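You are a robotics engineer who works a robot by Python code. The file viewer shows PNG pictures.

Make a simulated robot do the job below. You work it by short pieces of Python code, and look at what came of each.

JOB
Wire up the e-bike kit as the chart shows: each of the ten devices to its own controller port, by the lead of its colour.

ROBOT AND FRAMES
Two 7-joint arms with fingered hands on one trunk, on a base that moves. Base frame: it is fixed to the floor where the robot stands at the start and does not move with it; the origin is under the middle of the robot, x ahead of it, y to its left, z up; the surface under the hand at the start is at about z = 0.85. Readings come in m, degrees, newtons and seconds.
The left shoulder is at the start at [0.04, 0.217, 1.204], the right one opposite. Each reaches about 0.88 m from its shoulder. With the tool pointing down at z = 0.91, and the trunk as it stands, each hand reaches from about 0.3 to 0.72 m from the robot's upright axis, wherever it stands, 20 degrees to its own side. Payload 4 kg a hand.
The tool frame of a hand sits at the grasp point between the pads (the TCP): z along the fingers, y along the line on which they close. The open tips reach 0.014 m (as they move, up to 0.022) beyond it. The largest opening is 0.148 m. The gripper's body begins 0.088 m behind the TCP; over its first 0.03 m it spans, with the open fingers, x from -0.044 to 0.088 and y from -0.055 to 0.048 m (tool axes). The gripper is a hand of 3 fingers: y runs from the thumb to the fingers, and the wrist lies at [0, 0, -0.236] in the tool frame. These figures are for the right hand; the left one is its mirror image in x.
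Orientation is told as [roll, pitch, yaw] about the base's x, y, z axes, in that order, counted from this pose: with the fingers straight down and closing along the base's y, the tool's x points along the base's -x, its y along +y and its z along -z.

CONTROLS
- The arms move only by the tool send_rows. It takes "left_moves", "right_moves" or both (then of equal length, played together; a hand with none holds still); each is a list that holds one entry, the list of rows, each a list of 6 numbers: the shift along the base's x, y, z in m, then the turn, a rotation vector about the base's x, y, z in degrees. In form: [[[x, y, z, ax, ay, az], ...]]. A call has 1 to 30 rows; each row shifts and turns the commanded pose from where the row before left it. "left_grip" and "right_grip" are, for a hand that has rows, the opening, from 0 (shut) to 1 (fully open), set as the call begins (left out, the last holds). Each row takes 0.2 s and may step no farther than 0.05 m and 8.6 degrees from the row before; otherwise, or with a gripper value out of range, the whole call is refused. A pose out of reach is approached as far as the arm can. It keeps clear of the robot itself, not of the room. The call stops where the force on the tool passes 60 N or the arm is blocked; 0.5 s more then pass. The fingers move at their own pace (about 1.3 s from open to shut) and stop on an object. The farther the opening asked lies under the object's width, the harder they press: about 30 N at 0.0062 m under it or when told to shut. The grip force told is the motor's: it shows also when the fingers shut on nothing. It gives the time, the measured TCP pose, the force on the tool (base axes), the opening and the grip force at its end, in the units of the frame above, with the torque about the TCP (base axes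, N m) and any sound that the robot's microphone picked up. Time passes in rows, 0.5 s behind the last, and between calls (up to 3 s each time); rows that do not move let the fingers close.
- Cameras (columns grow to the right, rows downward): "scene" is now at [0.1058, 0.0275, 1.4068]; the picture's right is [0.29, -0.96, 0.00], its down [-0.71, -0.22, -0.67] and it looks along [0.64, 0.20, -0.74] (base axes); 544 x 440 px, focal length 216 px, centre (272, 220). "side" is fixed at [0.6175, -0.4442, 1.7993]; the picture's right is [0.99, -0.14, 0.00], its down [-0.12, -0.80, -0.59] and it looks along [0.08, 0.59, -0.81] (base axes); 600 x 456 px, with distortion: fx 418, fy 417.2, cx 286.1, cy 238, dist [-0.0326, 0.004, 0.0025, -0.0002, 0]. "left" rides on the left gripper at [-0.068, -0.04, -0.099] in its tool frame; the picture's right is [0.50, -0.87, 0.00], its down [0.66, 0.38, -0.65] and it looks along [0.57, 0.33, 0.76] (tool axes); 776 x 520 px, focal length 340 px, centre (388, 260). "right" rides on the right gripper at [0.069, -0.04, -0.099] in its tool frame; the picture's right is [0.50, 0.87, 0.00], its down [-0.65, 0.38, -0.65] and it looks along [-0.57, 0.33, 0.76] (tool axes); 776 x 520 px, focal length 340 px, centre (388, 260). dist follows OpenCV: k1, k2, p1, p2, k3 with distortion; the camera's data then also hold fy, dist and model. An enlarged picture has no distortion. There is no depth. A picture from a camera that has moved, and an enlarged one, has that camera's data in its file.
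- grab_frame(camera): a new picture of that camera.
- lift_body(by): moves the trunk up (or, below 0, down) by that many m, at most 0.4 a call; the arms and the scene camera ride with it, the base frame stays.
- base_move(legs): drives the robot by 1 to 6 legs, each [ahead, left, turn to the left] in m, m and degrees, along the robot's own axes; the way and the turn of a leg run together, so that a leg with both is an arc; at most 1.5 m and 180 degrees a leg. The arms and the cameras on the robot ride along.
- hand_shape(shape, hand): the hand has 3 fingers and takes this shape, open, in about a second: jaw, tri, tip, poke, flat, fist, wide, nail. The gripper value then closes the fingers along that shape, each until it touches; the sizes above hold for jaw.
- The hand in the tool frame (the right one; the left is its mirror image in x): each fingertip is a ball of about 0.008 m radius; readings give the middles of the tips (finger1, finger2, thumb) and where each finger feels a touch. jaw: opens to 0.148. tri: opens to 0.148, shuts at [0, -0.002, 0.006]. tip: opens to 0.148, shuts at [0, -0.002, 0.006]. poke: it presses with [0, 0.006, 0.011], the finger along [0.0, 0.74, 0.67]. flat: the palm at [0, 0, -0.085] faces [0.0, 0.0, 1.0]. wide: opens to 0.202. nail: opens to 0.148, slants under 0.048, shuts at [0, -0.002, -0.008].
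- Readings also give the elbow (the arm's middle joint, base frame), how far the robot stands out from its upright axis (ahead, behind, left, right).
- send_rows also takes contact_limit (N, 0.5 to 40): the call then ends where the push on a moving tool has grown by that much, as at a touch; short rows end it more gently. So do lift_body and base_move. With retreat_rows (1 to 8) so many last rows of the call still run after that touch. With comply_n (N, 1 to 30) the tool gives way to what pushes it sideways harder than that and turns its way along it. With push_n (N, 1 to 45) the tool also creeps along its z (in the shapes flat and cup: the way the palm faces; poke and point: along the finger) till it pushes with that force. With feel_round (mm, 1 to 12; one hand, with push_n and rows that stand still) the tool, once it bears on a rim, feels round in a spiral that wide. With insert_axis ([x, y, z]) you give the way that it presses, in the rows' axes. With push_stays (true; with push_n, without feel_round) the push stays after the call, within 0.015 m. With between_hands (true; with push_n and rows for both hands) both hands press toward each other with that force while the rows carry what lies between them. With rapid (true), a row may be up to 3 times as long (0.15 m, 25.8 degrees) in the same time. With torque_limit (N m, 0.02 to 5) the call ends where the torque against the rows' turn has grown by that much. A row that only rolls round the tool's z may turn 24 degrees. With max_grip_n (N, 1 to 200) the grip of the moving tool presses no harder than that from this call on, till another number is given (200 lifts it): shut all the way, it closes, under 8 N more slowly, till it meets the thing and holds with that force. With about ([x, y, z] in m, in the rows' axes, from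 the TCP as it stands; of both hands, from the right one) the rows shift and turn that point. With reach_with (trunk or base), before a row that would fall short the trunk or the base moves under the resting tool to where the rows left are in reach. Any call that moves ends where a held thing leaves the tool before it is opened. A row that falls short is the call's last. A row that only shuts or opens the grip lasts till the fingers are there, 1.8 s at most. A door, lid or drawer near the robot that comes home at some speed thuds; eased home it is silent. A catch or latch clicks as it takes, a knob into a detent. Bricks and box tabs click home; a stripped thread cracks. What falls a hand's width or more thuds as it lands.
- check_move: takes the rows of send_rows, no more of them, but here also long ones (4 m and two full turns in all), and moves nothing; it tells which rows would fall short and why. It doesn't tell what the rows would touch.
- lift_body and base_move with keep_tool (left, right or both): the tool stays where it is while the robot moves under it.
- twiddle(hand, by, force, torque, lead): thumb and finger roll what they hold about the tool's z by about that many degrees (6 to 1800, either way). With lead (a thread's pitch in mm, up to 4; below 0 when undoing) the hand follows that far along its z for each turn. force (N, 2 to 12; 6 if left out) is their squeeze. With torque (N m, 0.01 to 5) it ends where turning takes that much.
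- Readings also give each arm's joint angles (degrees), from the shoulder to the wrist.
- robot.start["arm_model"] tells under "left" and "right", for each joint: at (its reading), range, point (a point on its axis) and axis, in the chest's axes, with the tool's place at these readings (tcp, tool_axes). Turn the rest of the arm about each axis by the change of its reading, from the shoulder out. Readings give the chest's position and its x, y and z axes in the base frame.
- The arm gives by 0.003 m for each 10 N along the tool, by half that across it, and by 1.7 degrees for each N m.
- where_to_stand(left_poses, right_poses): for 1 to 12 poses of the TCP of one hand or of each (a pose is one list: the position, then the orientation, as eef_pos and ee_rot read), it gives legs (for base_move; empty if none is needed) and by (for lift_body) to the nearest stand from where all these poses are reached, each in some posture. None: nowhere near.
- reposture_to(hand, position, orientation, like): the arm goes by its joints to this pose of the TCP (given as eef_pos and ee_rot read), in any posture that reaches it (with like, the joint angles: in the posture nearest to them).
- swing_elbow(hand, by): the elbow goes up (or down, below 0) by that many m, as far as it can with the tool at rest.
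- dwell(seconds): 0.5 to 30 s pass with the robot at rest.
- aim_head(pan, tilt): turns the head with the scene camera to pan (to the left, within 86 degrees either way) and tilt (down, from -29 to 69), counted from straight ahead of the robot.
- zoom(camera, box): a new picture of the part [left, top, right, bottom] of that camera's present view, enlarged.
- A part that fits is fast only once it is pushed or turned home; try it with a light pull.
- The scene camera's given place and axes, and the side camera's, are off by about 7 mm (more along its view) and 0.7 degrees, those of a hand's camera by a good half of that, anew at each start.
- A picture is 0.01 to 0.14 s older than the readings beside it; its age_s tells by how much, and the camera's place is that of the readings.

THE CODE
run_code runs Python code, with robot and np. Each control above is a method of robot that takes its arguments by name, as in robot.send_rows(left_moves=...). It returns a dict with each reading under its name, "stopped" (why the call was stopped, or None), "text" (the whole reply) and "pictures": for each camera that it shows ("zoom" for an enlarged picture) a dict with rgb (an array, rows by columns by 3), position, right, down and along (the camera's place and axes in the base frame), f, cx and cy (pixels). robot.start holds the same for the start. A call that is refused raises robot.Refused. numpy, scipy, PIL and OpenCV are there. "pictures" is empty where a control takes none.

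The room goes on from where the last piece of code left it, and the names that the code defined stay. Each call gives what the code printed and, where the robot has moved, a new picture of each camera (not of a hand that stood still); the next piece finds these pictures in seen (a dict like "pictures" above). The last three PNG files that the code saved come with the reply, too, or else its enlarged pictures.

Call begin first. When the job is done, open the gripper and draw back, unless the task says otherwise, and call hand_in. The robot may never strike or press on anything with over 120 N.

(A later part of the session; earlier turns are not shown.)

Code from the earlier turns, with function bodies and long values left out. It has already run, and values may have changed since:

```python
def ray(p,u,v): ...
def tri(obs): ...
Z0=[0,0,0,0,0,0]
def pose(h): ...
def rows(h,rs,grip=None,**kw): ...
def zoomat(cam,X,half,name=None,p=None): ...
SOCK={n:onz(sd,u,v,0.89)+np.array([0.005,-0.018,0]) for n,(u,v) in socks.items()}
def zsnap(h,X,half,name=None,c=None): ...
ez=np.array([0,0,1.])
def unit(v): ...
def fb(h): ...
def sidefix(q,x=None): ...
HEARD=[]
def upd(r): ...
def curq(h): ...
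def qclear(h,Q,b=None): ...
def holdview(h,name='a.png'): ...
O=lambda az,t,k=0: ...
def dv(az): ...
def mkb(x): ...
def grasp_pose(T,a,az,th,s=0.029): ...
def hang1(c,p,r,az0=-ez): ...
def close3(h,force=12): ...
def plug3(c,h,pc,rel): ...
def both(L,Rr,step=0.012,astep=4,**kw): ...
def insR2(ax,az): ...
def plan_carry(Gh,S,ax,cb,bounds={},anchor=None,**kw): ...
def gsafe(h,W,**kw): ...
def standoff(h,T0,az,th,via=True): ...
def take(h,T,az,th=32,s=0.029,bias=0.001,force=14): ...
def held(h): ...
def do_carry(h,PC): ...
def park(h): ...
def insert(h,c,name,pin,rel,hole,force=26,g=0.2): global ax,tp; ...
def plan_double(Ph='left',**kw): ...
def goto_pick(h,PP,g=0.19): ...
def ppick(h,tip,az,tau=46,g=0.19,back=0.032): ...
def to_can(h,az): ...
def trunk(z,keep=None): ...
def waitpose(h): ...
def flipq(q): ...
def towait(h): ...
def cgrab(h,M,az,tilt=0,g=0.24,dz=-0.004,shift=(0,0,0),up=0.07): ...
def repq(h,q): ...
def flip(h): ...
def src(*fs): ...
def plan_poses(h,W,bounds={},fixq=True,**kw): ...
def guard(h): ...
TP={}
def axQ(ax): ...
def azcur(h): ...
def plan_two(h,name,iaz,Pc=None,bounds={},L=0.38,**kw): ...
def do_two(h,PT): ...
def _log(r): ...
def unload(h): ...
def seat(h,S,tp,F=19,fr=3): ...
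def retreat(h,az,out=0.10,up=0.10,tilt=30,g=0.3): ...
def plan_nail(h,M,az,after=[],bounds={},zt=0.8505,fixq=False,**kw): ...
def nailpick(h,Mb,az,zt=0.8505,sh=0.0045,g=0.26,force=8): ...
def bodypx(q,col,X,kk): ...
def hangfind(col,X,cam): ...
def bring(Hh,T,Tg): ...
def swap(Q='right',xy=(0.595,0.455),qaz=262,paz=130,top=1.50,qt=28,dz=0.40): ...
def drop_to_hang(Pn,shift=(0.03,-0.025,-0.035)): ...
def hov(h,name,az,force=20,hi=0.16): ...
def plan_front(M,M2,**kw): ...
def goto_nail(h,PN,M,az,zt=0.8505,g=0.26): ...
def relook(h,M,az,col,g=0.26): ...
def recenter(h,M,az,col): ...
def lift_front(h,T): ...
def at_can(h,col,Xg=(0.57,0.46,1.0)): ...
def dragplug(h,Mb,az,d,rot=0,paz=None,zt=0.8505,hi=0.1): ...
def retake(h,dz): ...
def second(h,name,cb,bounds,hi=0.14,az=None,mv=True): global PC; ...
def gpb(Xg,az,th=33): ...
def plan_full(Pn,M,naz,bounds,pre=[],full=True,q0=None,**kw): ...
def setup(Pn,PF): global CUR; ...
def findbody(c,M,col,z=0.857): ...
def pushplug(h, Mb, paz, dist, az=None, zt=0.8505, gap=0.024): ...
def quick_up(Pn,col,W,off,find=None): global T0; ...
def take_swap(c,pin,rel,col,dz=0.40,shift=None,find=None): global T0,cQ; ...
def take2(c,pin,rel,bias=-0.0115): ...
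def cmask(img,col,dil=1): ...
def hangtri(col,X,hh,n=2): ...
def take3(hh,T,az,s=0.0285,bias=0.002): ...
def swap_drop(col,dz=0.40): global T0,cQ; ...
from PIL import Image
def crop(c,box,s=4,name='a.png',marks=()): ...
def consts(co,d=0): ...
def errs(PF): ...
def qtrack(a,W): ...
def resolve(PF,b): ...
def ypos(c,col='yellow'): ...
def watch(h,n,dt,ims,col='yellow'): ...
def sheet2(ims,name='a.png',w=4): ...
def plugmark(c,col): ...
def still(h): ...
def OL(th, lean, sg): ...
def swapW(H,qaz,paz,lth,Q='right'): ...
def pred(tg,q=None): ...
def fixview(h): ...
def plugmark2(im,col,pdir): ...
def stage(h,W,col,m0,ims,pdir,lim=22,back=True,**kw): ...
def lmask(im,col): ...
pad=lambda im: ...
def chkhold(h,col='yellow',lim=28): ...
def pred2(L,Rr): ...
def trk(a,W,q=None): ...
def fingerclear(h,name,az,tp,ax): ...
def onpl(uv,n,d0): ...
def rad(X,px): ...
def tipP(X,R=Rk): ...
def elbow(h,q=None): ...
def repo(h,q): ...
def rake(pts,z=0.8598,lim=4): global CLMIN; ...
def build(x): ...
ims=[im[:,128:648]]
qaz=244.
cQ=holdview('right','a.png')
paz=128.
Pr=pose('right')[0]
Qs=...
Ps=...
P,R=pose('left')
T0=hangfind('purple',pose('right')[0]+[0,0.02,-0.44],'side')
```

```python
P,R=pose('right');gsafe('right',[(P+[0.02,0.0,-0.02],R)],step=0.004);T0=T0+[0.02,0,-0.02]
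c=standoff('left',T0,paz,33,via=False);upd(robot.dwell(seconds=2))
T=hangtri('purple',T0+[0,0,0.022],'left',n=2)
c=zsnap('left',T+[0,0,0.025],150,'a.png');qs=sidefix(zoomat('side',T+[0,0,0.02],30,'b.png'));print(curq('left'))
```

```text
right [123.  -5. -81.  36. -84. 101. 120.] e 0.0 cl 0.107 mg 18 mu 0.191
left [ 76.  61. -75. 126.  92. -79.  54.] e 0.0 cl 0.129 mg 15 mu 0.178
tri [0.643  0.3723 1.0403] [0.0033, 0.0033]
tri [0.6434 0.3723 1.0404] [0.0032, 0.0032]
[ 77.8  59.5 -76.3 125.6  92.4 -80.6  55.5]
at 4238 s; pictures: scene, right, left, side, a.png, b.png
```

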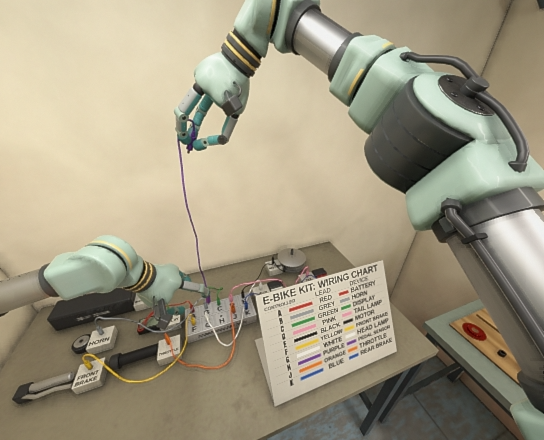

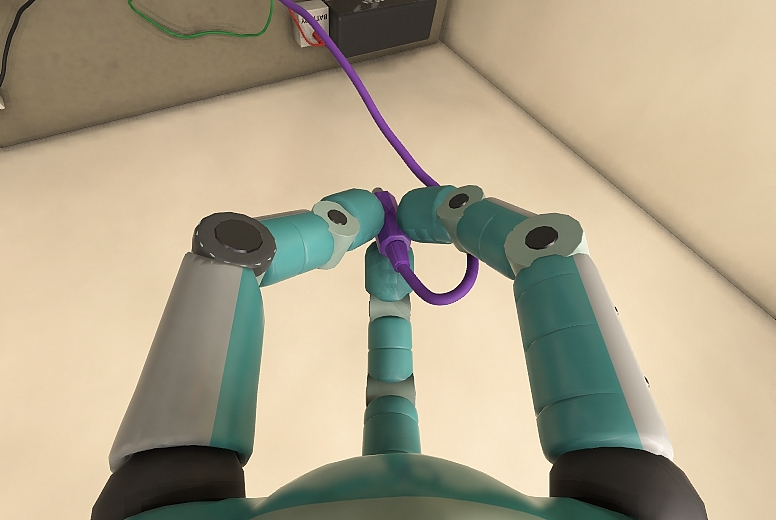

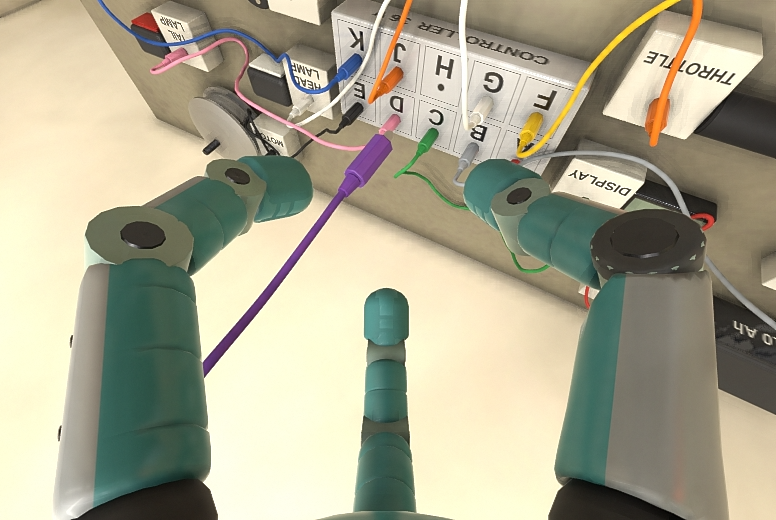

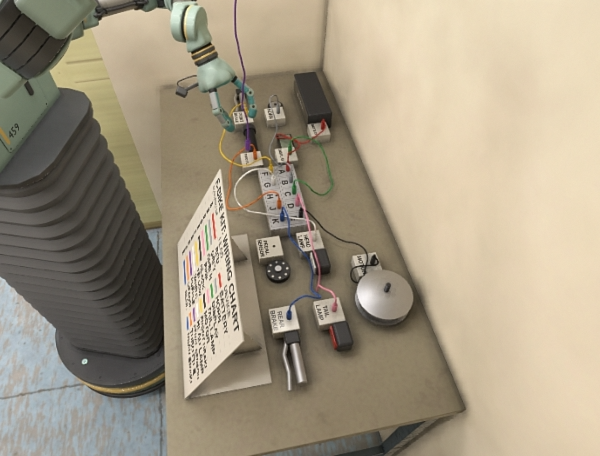

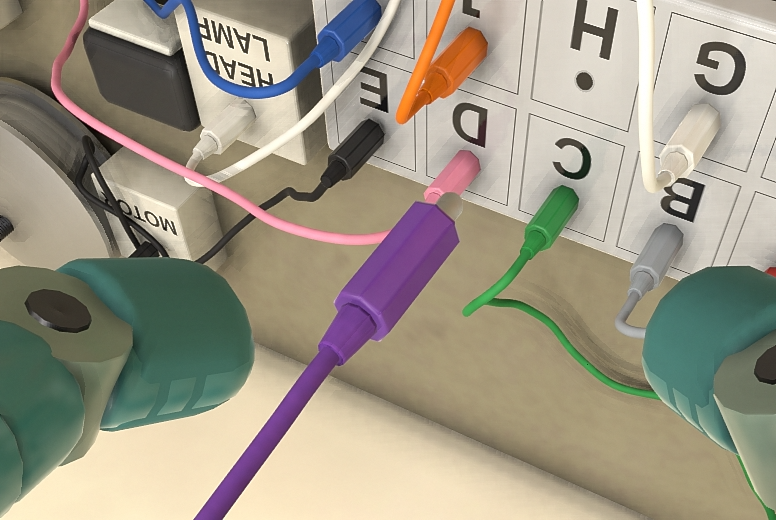

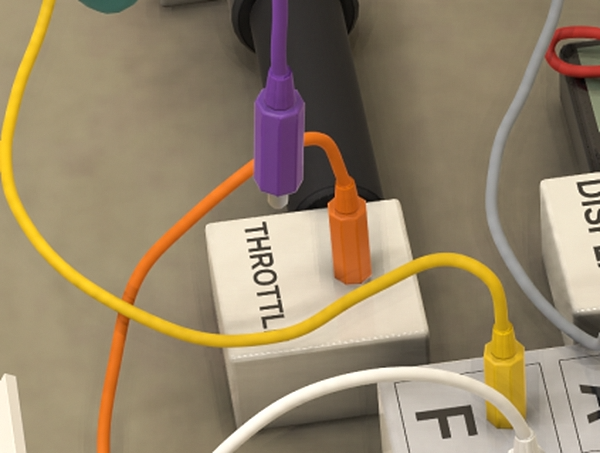

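```python
A,e1=tri([(qs,278,200),(c,450,206)]);B,e2=tri([(qs,280,74),(c,332,353)]);a0=unit(A-B);print(A,e1,B,e2,a0,np.linalg.norm(A-B))
T1,a1=hang1(c,(450,206),(332,353),az0=a0)
o,d=ray(c,450,206);Tt=o+d*((A-o)@d)+a0*0.00275;print(T1,Tt)
T2=(T1+Tt)/2;Cg=T2-a1*0.031;print(Cg)
cL=take('left',Cg-[0,0,0.031],paz,33,s=0.031);guard('right');print(held('left'))
```

```text
[0.6419 0.3732 1.0408] [0.0033, 0.0033] [0.6457 0.371  1.0866] [0.0038, 0.0038] [-0.082   0.0477 -0.9955] 0.04605450330885276
1view [0.6414 0.3762 1.0426] [-0.0851  0.0417 -0.9955]
[0.6414 0.3762 1.0426] [0.6442 0.3748 1.0397]
[0.6454 0.3742 1.072 ]
left [ 70.  52. -76. 117.  84. -77.  53.] e 0.0 cl 0.093 mg 22 mu 0.175
  gap 0.0163 gf 14.5 F [0.3, -0.2, 0.1] tips [[-0.0104, 0.0062, 0.0039], [0.0108, 0.0062, 0.0039], [0.0002, -0.0114, 0.0036]] touch [[-0.0055, 0.0036, 0.0025], [0.0057, 0.005, 0.0029], [0.0006, -0.0062, 0.006]]
True
at 4252 s; pictures: scene, left, side, a.png
```

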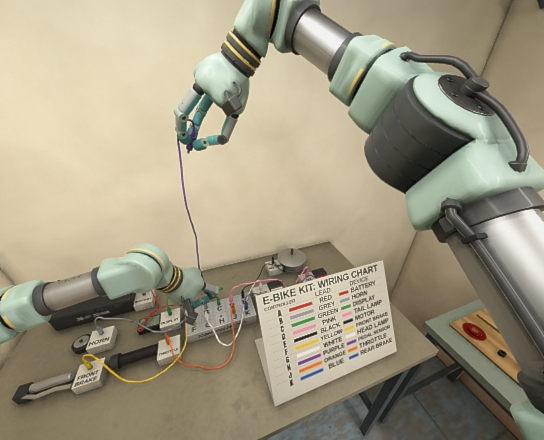

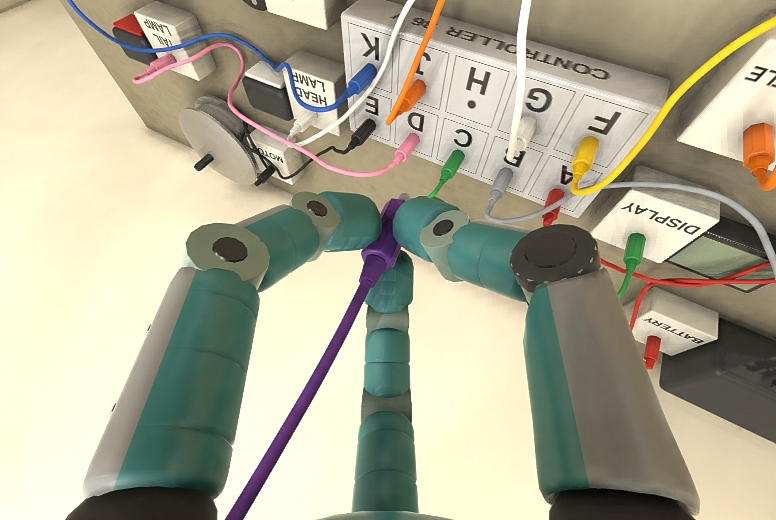

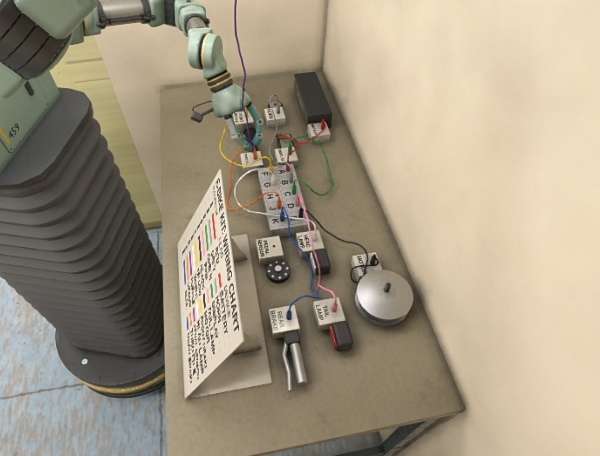

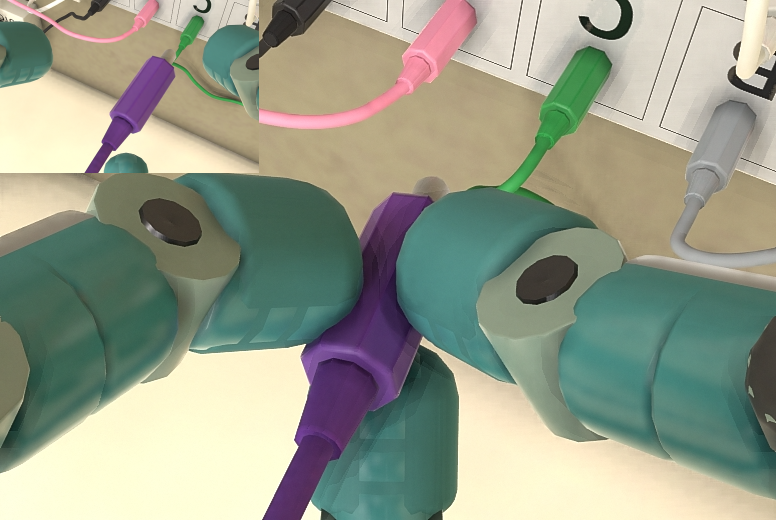

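```python
rows('left',[Z0]*5,grip=0,max_grip_n=20);fb('left');cL2=holdview('left','a.png')
TP['left']=plug3(cL,'left',(430,193),(317,447))
for az in range(140,215,10): print(az,fingerclear('left','H',az,*TP['left']))
for az in range(230,320,10): print(az,fingerclear('right','pedal',az,*TP['right']))
```

```text
gap 0.0161 gf 20.0 F [0.5, 0.0, 0.4] tips [[-0.0103, 0.0062, 0.0044], [0.0108, 0.0062, 0.0039], [0.0003, -0.01, 0.0033]] touch [[-0.0044, 0.0035, 0.0027], [0.0062, 0.0051, 0.0029], [0.0005, -0.0044, 0.0046]]
tp [-0.0008 -0.0087  0.031 ] ax [-0.019  -0.3724  0.9279] theta 21.9 grip from tip 0.0294 [ 0.  -1.5  1.2  0.5]
140 {'G': 0.019, 'C': 0.015, 'J': 0.007, 'B': 0.017}
150 {'G': 0.016, 'C': 0.02, 'J': 0.002, 'B': 0.017}
160 {'G': 0.01, 'C': 0.025, 'J': -0.003, 'B': 0.02}
170 {'G': 0.004, 'J': -0.006, 'B': 0.024}
180 {'G': -0.001, 'J': -0.004}
190 {'G': -0.005, 'J': 0.001}
200 {'G': -0.004, 'D': 0.021, 'J': 0.007}
210 {'G': -0.0, 'D': 0.017, 'C': 0.022, 'J': 0.013}
230 {}
240 {}
250 {}
260 {}
270 {}
280 {}
290 {}
300 {}
310 {}
at 4253 s; pictures: scene, side, a.png
```

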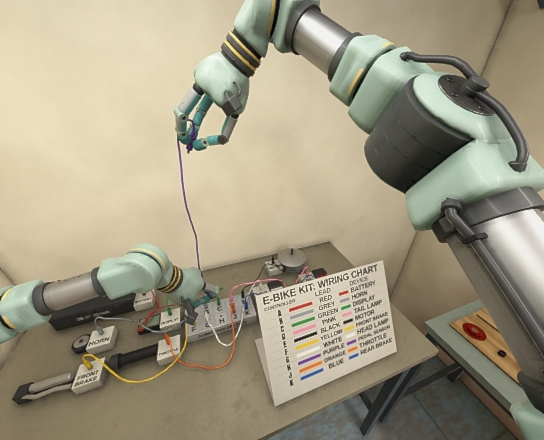

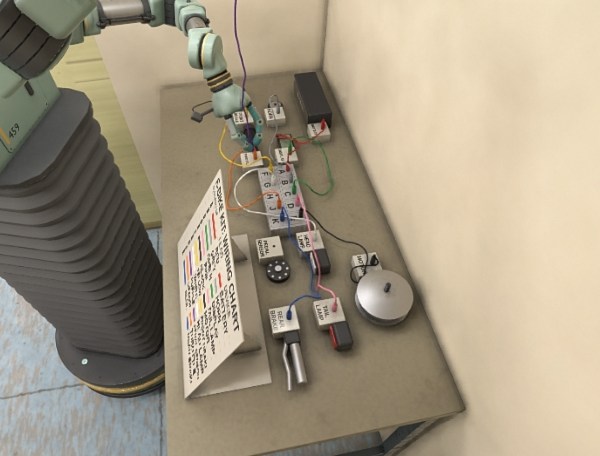

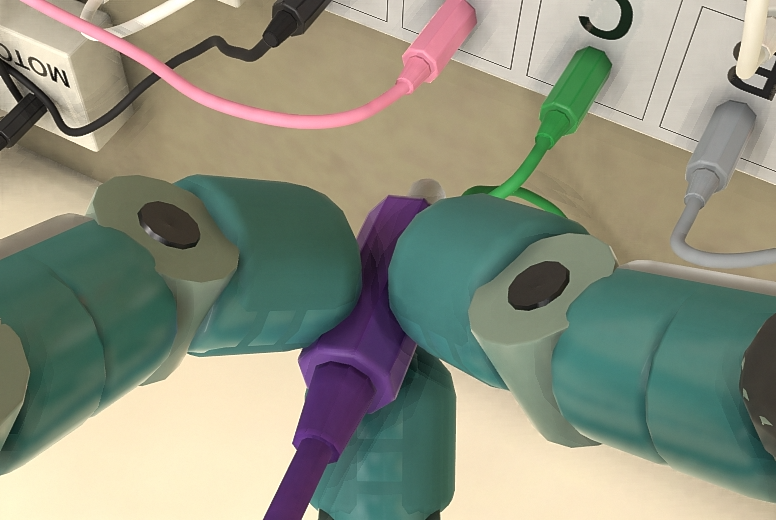

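```python
for g in [0.12,0.2,0.34]: rows('left',[Z0]*2,grip=g)
Pg,Rg=grasp_pose(Cg-[0,0,0.031],-ez,paz,27,0.0325);Pg=Pg-dv(paz)*0.002
gsafe('left',[(Pg,Rg)],step=0.003,astep=2);upd(robot.dwell(seconds=1.5));c0=holdview('left','b.png');close3('left',14);cL=holdview('left','a.png');guard('right')
```

```text
left [ 75.  49. -79. 114.  92. -83.  54.] e 0.0 cl 0.091 mg 30 mu 0.159
  gap 0.0196 gf 13.8 F [-1.1, -0.1, -0.1] tips [[-0.0105, 0.0047, 0.0027], [0.0116, 0.0042, 0.0016], [0.0005, -0.012, 0.0029]] touch [[-0.0059, 0.0025, 0.0026], [0.0065, 0.0041, 0.0035], [0.0007, -0.0069, 0.0045]]
at 4266 s; pictures: scene, left, side, b.png, a.png
```

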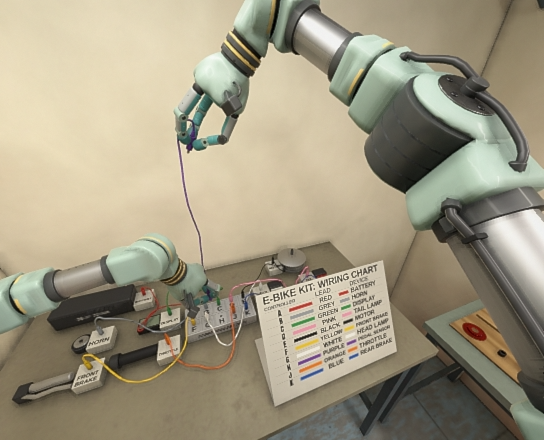

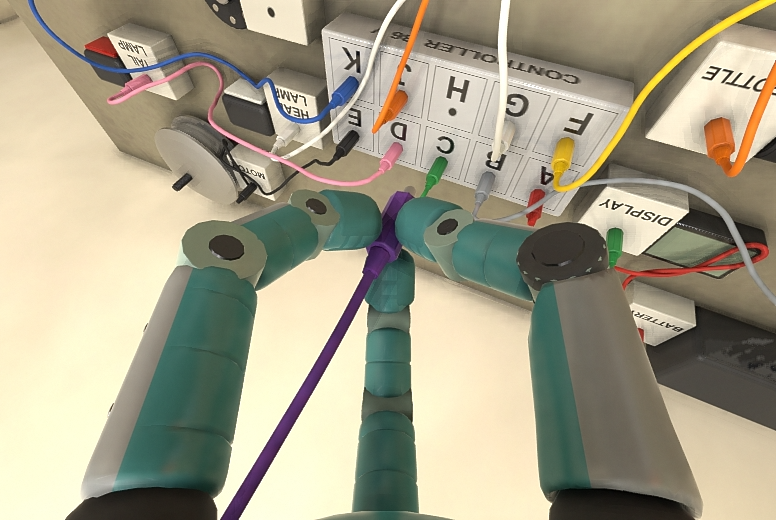

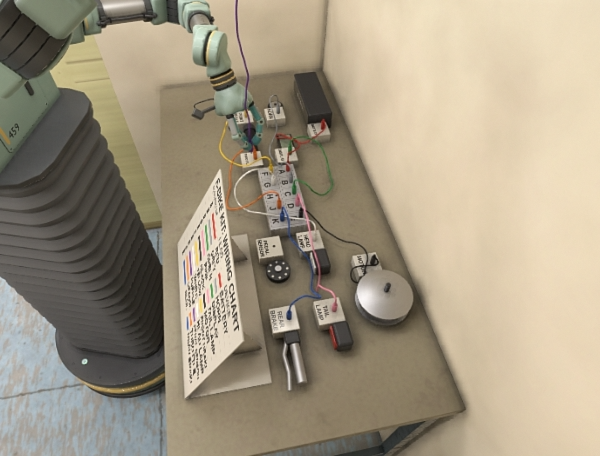

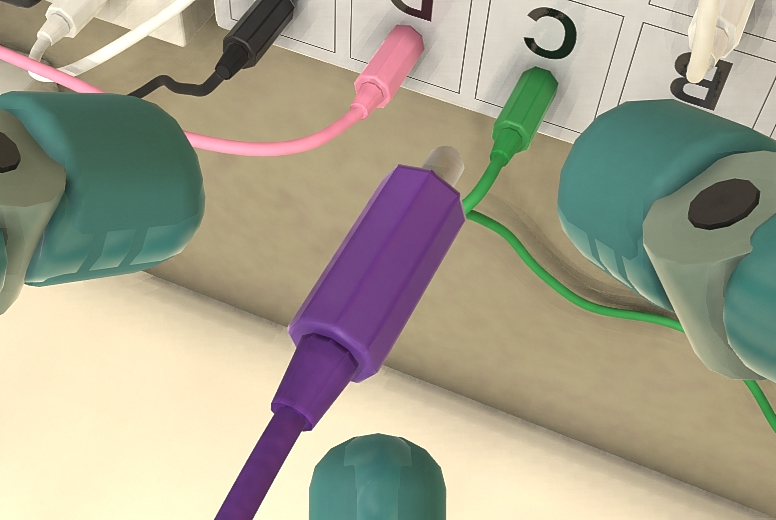

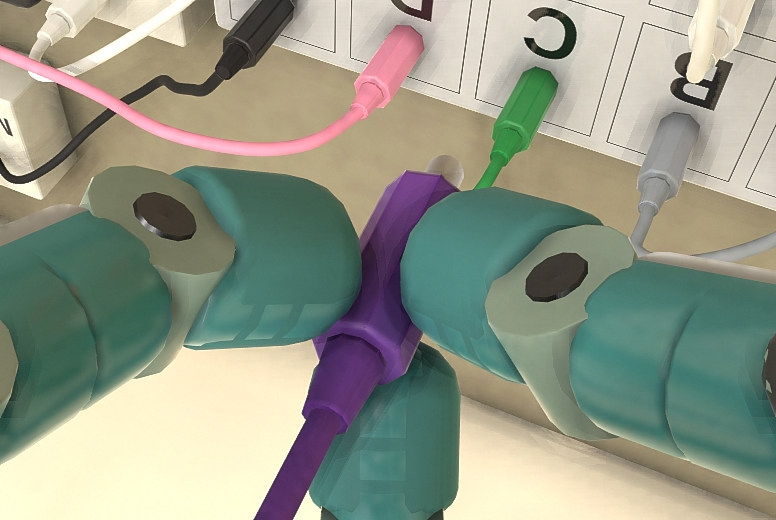

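```python
plug3(cL,'left',(445,172),(325,419))
P,R=pose('right');gsafe('right',[(P+[0.01,-0.07,-0.09],R)],step=0.01)
rows('left',[Z0]*6,grip=0,max_grip_n=24);fb('left');cL=holdview('left','a.png')
```

```text
tp [-0.0012 -0.012   0.0335] ax [-0.0103 -0.4026  0.9153] theta 23.7 grip from tip 0.0322 [ 0.  -1.9  1.5  0.6]
right [113.  10. -83.  58. -84.  89. 127.] e 0.0 cl 0.127 mg 24 mu 0.125
  gap 0.0191 gf 24.0 F [-0.7, 0.3, 0.0] tips [[-0.0114, 0.0056, 0.0032], [0.0103, 0.0061, 0.0029], [-0.0002, -0.0108, 0.0022]] touch [[-0.0055, 0.0037, 0.0029], [0.0056, 0.0042, 0.0024], [-0.0007, -0.0065, 0.0039]]
at 4271 s; pictures: scene, right, side, a.png
```

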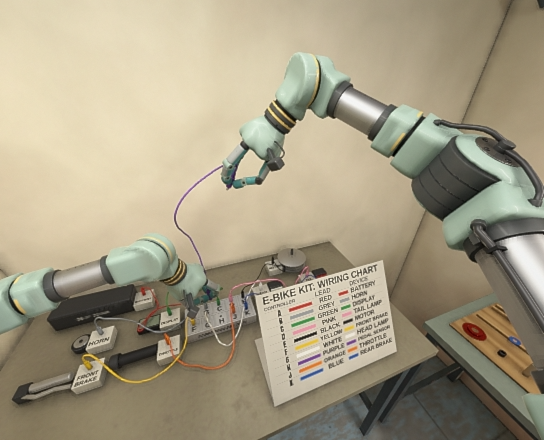

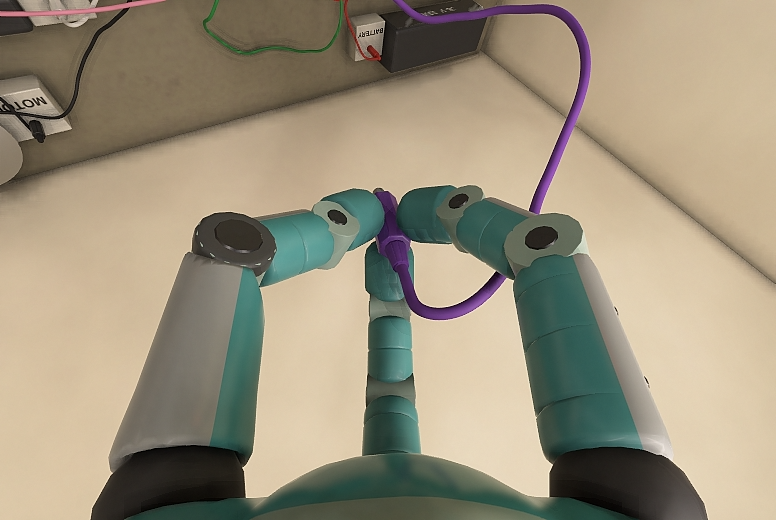

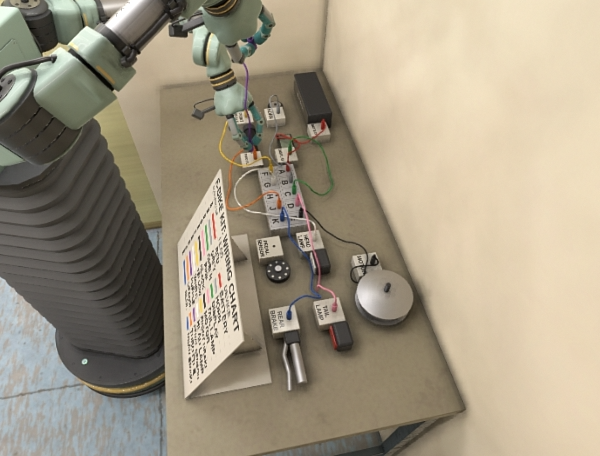

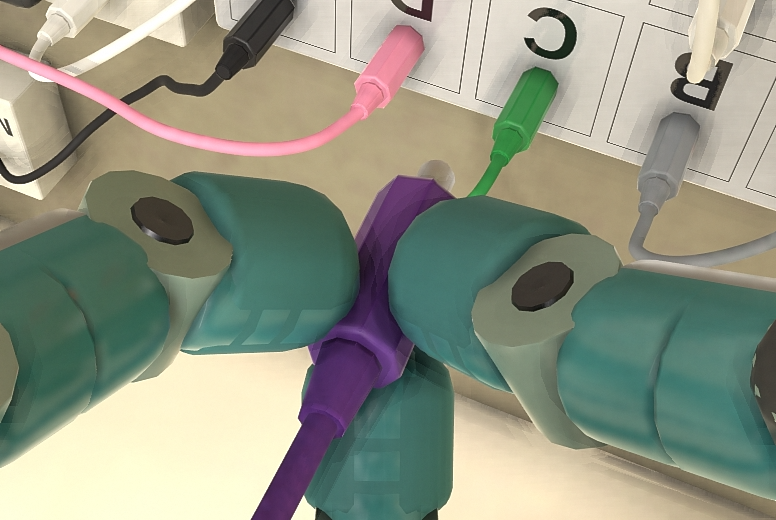

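```python
TP['left']=plug3(cL,'left',(436,177),(322,421))
for az in range(115,150,5): print(az,fingerclear('left','H',az,*TP['left']))
PT=plan_two('left','H',(128,136),Pc=(0.68,0.38,1.08),bounds=dict(ox=(0.66,0.78),oy=(0.1,0.24),oz=(1.15,1.26),bh=(-25,15),by=(0.15,0.4),od=(-10,30)))
st=PT['steps'];print(pred2([st[0]['left'],st[1]['left']],[st[0]['right'],st[1]['right']]))
```

```text
tp [-0.0013 -0.0105  0.0332] ax [ 0.0013 -0.3708  0.9287] theta 21.8 grip from tip 0.032 [ 0.  -1.6  1.3  0.5]
115 {'G': 0.001, 'C': 0.002, 'J': 0.018, 'B': 0.025, 'F': 0.022}
120 {'G': 0.005, 'C': 0.003, 'J': 0.016, 'B': 0.022}
125 {'G': 0.009, 'C': 0.006, 'J': 0.014, 'B': 0.02}
130 {'G': 0.012, 'C': 0.008, 'J': 0.011, 'B': 0.018}
135 {'G': 0.015, 'C': 0.011, 'J': 0.009, 'B': 0.017}
140 {'G': 0.018, 'C': 0.013, 'J': 0.006, 'B': 0.016}
145 {'G': 0.02, 'C': 0.016, 'J': 0.004, 'B': 0.016}
score 46.7 mg 40 cl 0.083 mu 0.148 err 0.0000 b [  0.075   0.36  -16.468   1.172] {'bx': 0.0, 'by': 0.36, 'bh': -16.47, 'bz': 1.17, 'iaz': 128.09, 'ox': 0.67, 'oy': 0.15, 'oz': 1.23, 'od': -0.63, 'ot': 51.16}
   left [ 77.  47. -79. 104.  97. -83.  46.] [ 76.  39. -77.  92.  99. -88.  42.]
   right [103.  19. -82.  68. -88.  85. 125.] [105.  24. -78.  57. -79.  89. 112.]
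[ 0.095  0.172  0.13  31.635 34.626  0.   ] dist 0.293 [ 75.  47. -76. 104.  97. -85.  46.] [104.  19. -85.  68. -85.  83. 125.]
[ 0.112  0.125  0.157 39.507 44.268  0.   ] dist 0.279 [ 74.  47. -75. 104.  97. -86.  47.] [ 89.  30. -80.  73. -79.  70. 116.]
True
at 4271 s; pictures: none, as the robot has not moved
```

```python
do_two('left',PT)
c=hov('left','H',133,force=24,hi=0.15)
```

```text
trunk [0.0827, 0.3633, 1.1721] None
[ 97.8  45.2 -78.1 100.8 119.8 -99.4  51.8] [104.8  23.9 -74.8  57.8 -82.1  90.7 112.3] [array([0.1098]), array([0.132])]
left [ 81.  40. -79.  95. 101. -90.  51.] e 0.0 cl 0.075 mg 46 mu 0.177
left t 4291.9 pos [0.7062, 0.3571, 0.936] rot [21.6, 0.1, -136.9] F [0.5, -0.3, 0.4] gap 0.017 gf 24.2 stop None
  gap 0.017 gf 24.2 F [0.5, -0.3, 0.4] tips [[-0.0111, 0.0041, 0.0037], [0.0104, 0.0043, 0.004], [0.0, -0.011, 0.0027]] touch [[-0.0062, 0.0026, 0.0023], [0.0059, 0.0032, 0.0025], [0.0005, -0.0066, 0.0057]]
hole [423.9127 184.4979] pin [394.3 242.7] rel [281.0643 485.0641]
at 4292 s; pictures: scene, right, left, side, a.png
```

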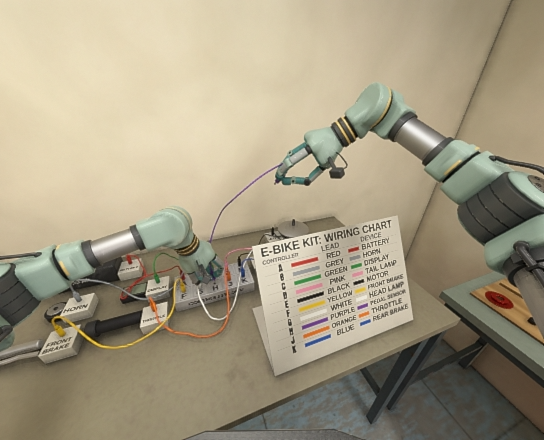

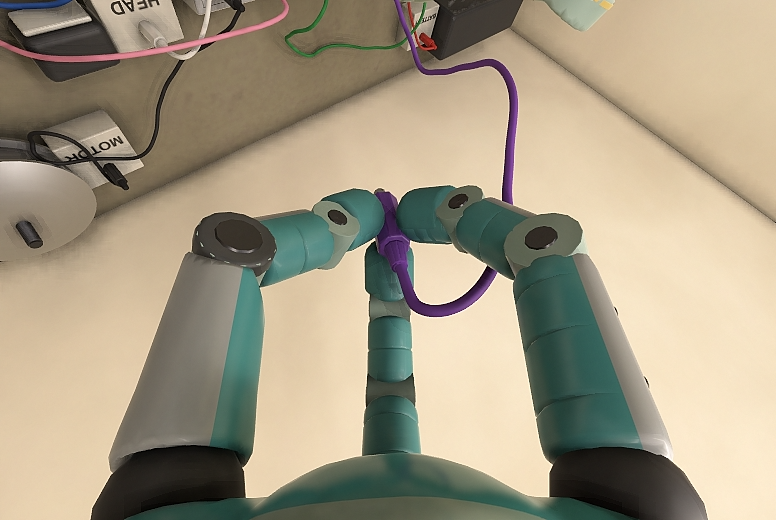

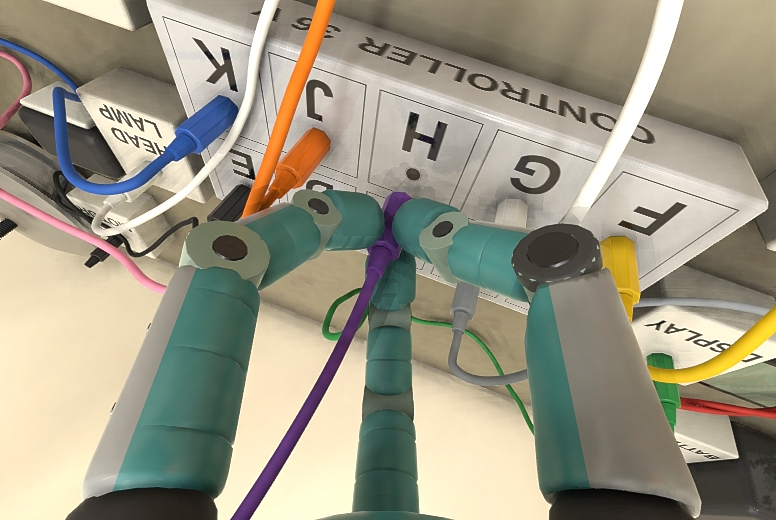

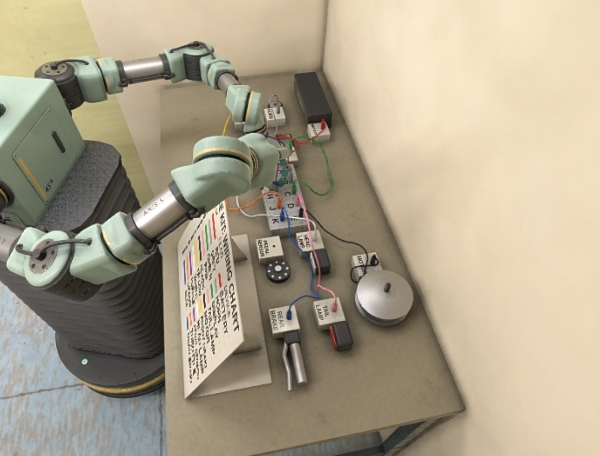

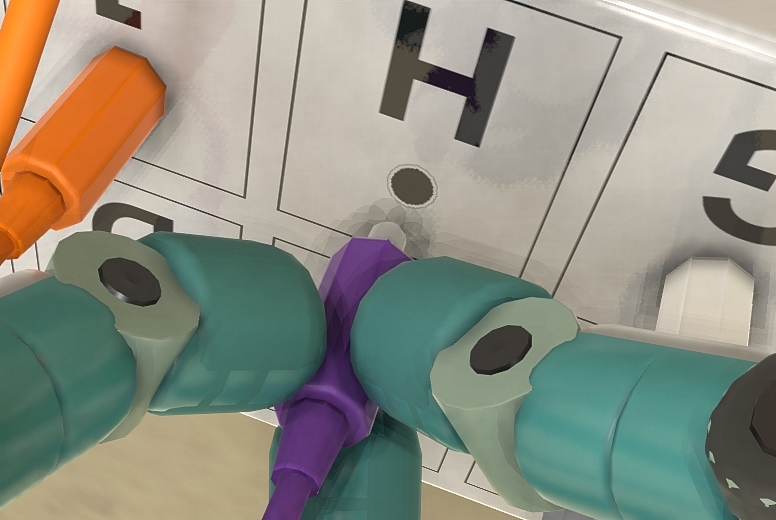

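```python
ok=insert('left',c,'H',(387,240),(294,482),(412,186),g=0.17)
print(HEARD[-3:],held('right'))
```

```text
tp [-0.0015 -0.0093  0.0346] ax [-0.0133 -0.3131  0.9496] theta 18.3 grip from tip 0.0324 [-0.  -1.7  1.6  0.5]
hole px [412 186] vs map [ 0.0011 -0.0016  0.    ] tip-hole [ 0.0011 -0.0002  0.0091] tilt [ 2.9  1.8 -0. ]
stop stopped in row 11 (left hand): the force on the tool changed by as muc tip rel [ 0.0003 -0.002  -0.0036] F [-1.13, 0.44, 0.21]
  gap 0.0169 gf 25.8 F [-0.9, -0.7, 0.3] tips [[-0.0105, 0.0043, 0.0046], [0.0109, 0.0037, 0.0038], [0.0, -0.011, 0.0027]] touch [[-0.0056, 0.0027, 0.0032], [0.0065, 0.0032, 0.0024], [-0.0004, -0.0071, 0.0046]]
   HEARD snap
push 19 tip rel [-0.0005 -0.0021 -0.0117] [-3.3, 2.6, 17.2]
  gap 0.0175 gf 26.3 F [-1.0, -0.3, 1.8] tips [[-0.011, 0.0034, 0.0039], [0.0112, 0.0046, 0.0036], [0.0001, -0.0107, 0.0033]] touch [[-0.0063, 0.0032, 0.0025], [0.0067, 0.003, 0.0029], [-0.0005, -0.0062, 0.0035]]
left t 4307.9 pos [0.7083, 0.3555, 1.0056] rot [18.2, 0.5, -137.0] F [-0.4, -0.7, 0.6] gap 0.0237 gf 0.1 stop None
H SEATED
[(3964.0, 'snap'), (4021.2, 'snap'), (4298.3, 'snap')] True
at 4308 s; pictures: scene, left, side
```

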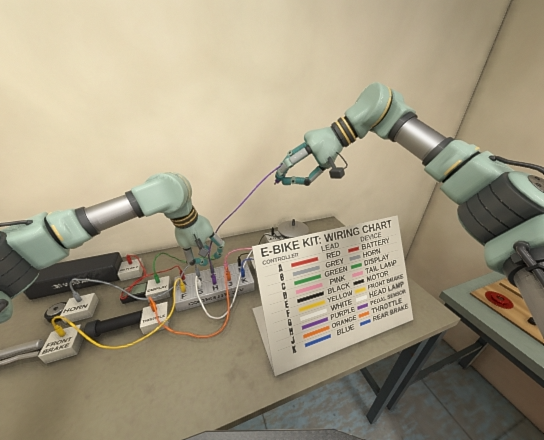

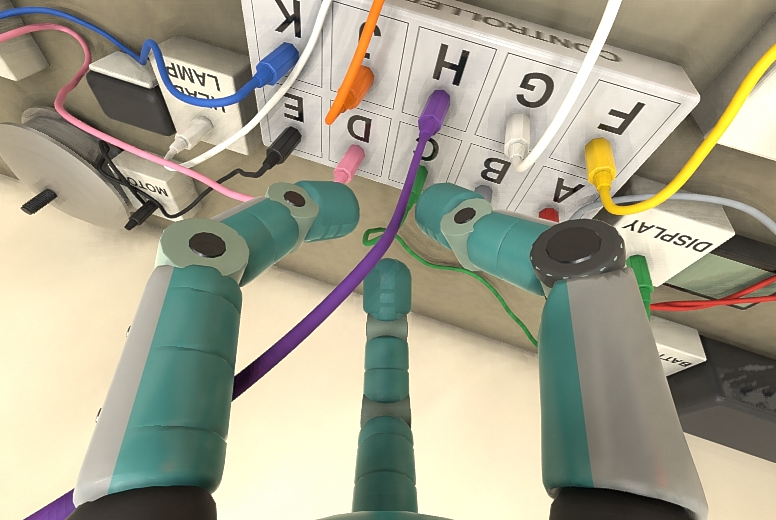

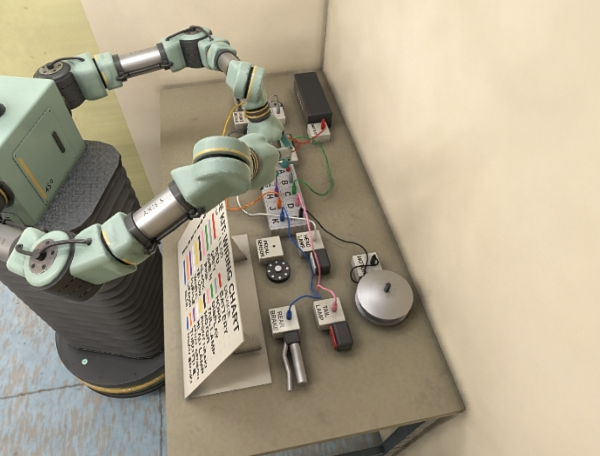

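```python
rows('left',[Z0]*3,grip=0.3)
r=retreat('left',120,0.13,0.12,tilt=28,g=0.35);guard('right');print(azcur('right'))
trunk(1.333,'right');park('left')
PC=plan_carry('right',np.array(SOCK['pedal']),TP['right'][1],((0.68,0.75),(0.14,0.22),(1.12,1.2)),dict(bh=(-5,35),by=(0.2,0.42),d1=(0,45),d2=(-5,15)))
```

```text
left [ 103.   61.  -77.  107.  132. -100.   37.] e 0.0 cl 0.094 mg 32 mu 0.192
left t 4317.2 pos [0.6417, 0.4688, 1.1266] rot [28.3, -0.1, -149.8] F [0.0, 0.3, -0.2] gap 0.0506 gf 0.1 stop None
243.05125223571042
trunk [0.0833, 0.3614, 1.3301] None
transit score 0.074 [[148.0, 30.0, -125.0, 113.0, 142.0, -76.0, 50.0]]
score 28.4 mg 23 cl 0.033 mu 1.000 err 0.0000 b [ 0.075  0.366 31.689  1.333] {'bx': 0.0, 'by': 0.37, 'bh': 31.69, 'bz': 1.33, 'cx': 0.68, 'cy': 0.16, 'cz': 1.14, 'ct': 11.67, 'd1': 30.11, 'd2': 14.84}
   right [ 101.    6. -100.   48.  -98.  102.   94.] [ 62.  73. -93.  83. -93.  64.  87.]
az0 242.92688223094183 az 287.87590139593556
at 4322 s; pictures: scene, left, side
```

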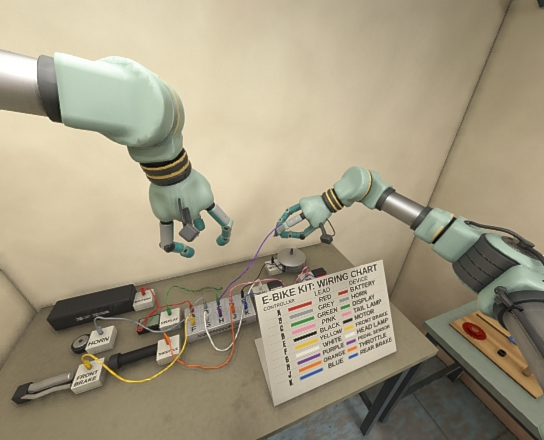

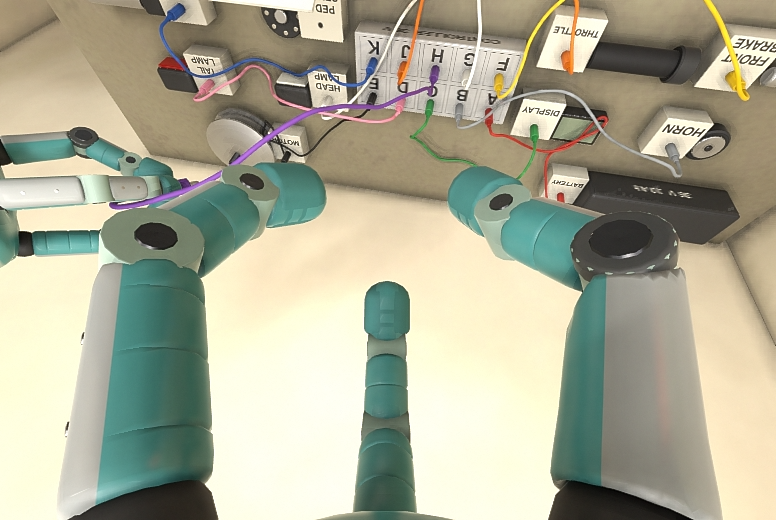

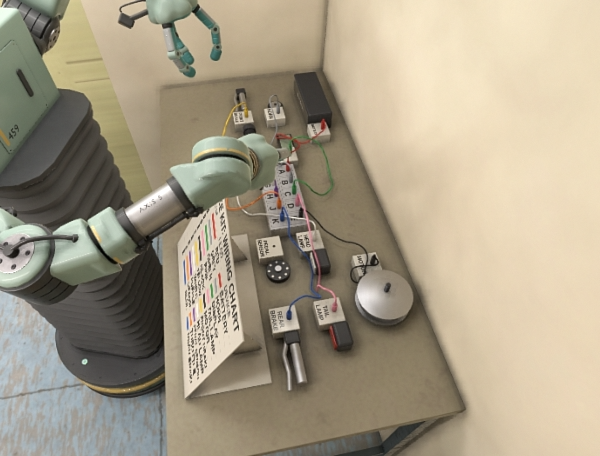

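```python
do_carry('right',PC);guard('right');print(elbow('right'),elbow('right',PC['steps'][5]['qright']),elbow('right',PC['steps'][-1]['qright']))
S=np.array(SOCK['pedal']);Ri=insR2(TP['right'][1],PC['az'])
qtrack('right',[(S+[0,0,0.14],Ri),(S+[0,0,0.016],Ri)]);pred({'right':[(S+[0,0,0.14],Ri),(S+[0,0,0.016],Ri)]})
```

```text
right [  96.    2. -101.   40.  -99.  103.   75.] e 0.0 cl 0.089 mg 25 mu 0.159
base path rt 0.1 25
base [ 0.0796  0.3654 30.8     1.3327] None
[ 107.8   84.  -102.8  100.8 -111.6  103.7  102.7] [ 100.   84.  -95.  100. -113.  105.  102.] [0.0891]
[ 0.4703 -0.0759  1.347 ] [ 0.4722 -0.0744  1.3422] [ 0.5057 -0.0318  1.2685]
[0.676 0.164 1.099] [  96.   84.  -98.  100. -108.   96.  100.] 0.0 44
[0.676 0.174 1.062] [  87.   82.  -95.   97. -104.   89.   95.] 0.0 47
[0.677 0.183 1.026] [  79.   79.  -93.   94. -100.   84.   89.] 0.0 50
[0.677 0.183 0.984] [ 72.  78. -91.  92. -99.  77.  89.] 0.0 52
[0.677 0.183 0.943] [ 65.  75. -89.  88. -98.  71.  89.] 0.0 56
[0.677 0.183 0.902] [ 58.  72. -87.  84. -96.  66.  88.] 0.0 60
right [ 58.  72. -87.  84. -96.  66.  88.] e 0.0 cl 0.03 mg 44 mu 0.44
at 4335 s; pictures: scene, right, left, side
```

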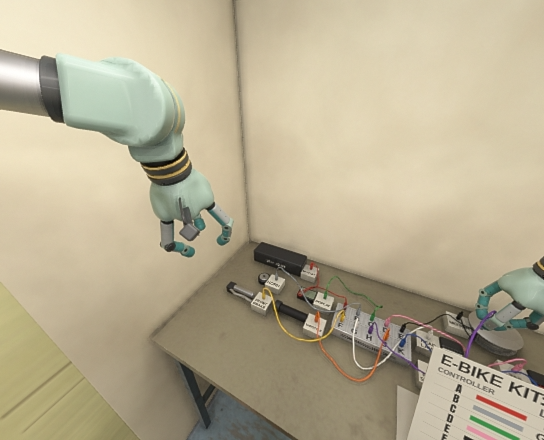

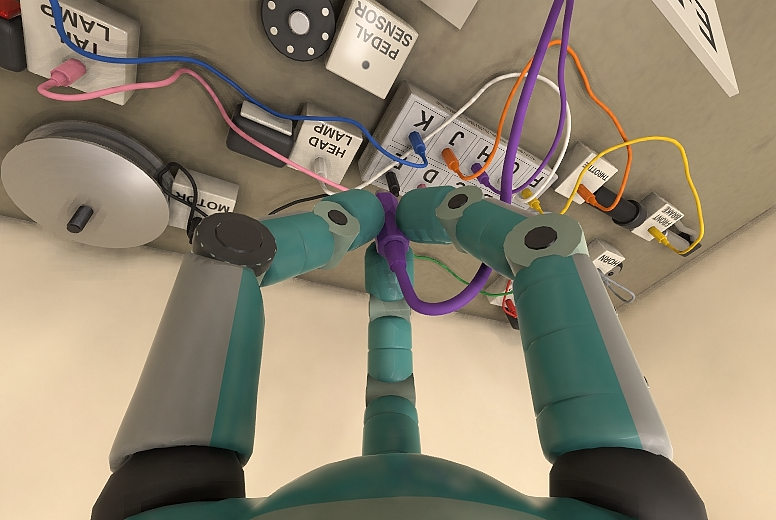

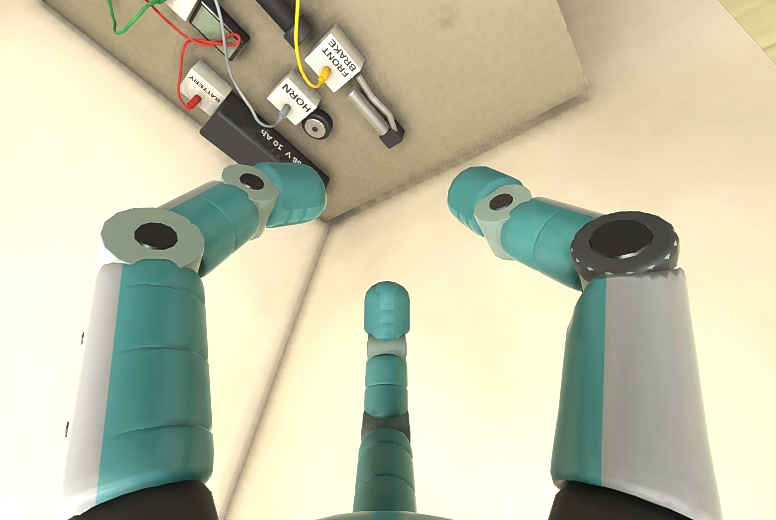

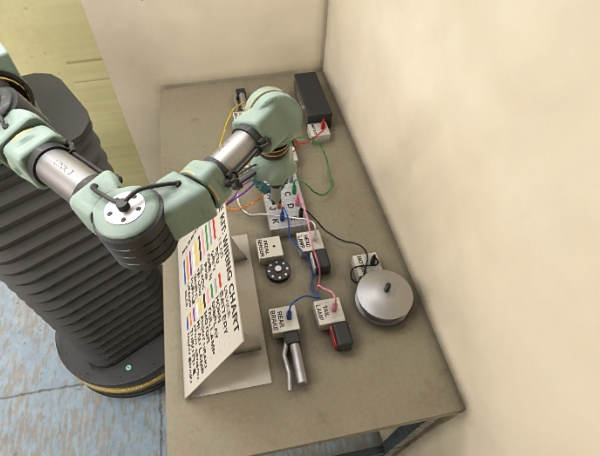

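```python
c=hov('right','pedal',PC['az'],hi=0.14);print(curq('right'),qclear('right',curq('right')[None])[0])
```

```text
right [ 61.  74. -87.  86. -97.  70.  88.] e 0.0 cl 0.031 mg 44 mu 0.442
right t 4347.4 pos [0.6773, 0.1811, 0.9291] rot [17.5, 0.6, 18.0] F [0.0, -0.4, 0.5] gap 0.0144 gf 20.2 stop None
  gap 0.0144 gf 20.2 F [0.0, -0.4, 0.5] tips [[0.0102, 0.0049, 0.0037], [-0.01, 0.007, 0.0041], [0.0006, -0.011, 0.0046]] touch [[0.0051, 0.0029, 0.0033], [-0.0066, 0.0029, 0.0034], [-0.0001, -0.0062, 0.0048]]
hole [359.3763 190.3813] pin [382.6306 241.798 ] rel [474.415 468.266]
[  78.7   73.5 -109.2   86.2  -88.7   63.    88.4] [0.0441]
at 4347 s; pictures: scene, right, side, a.png
```

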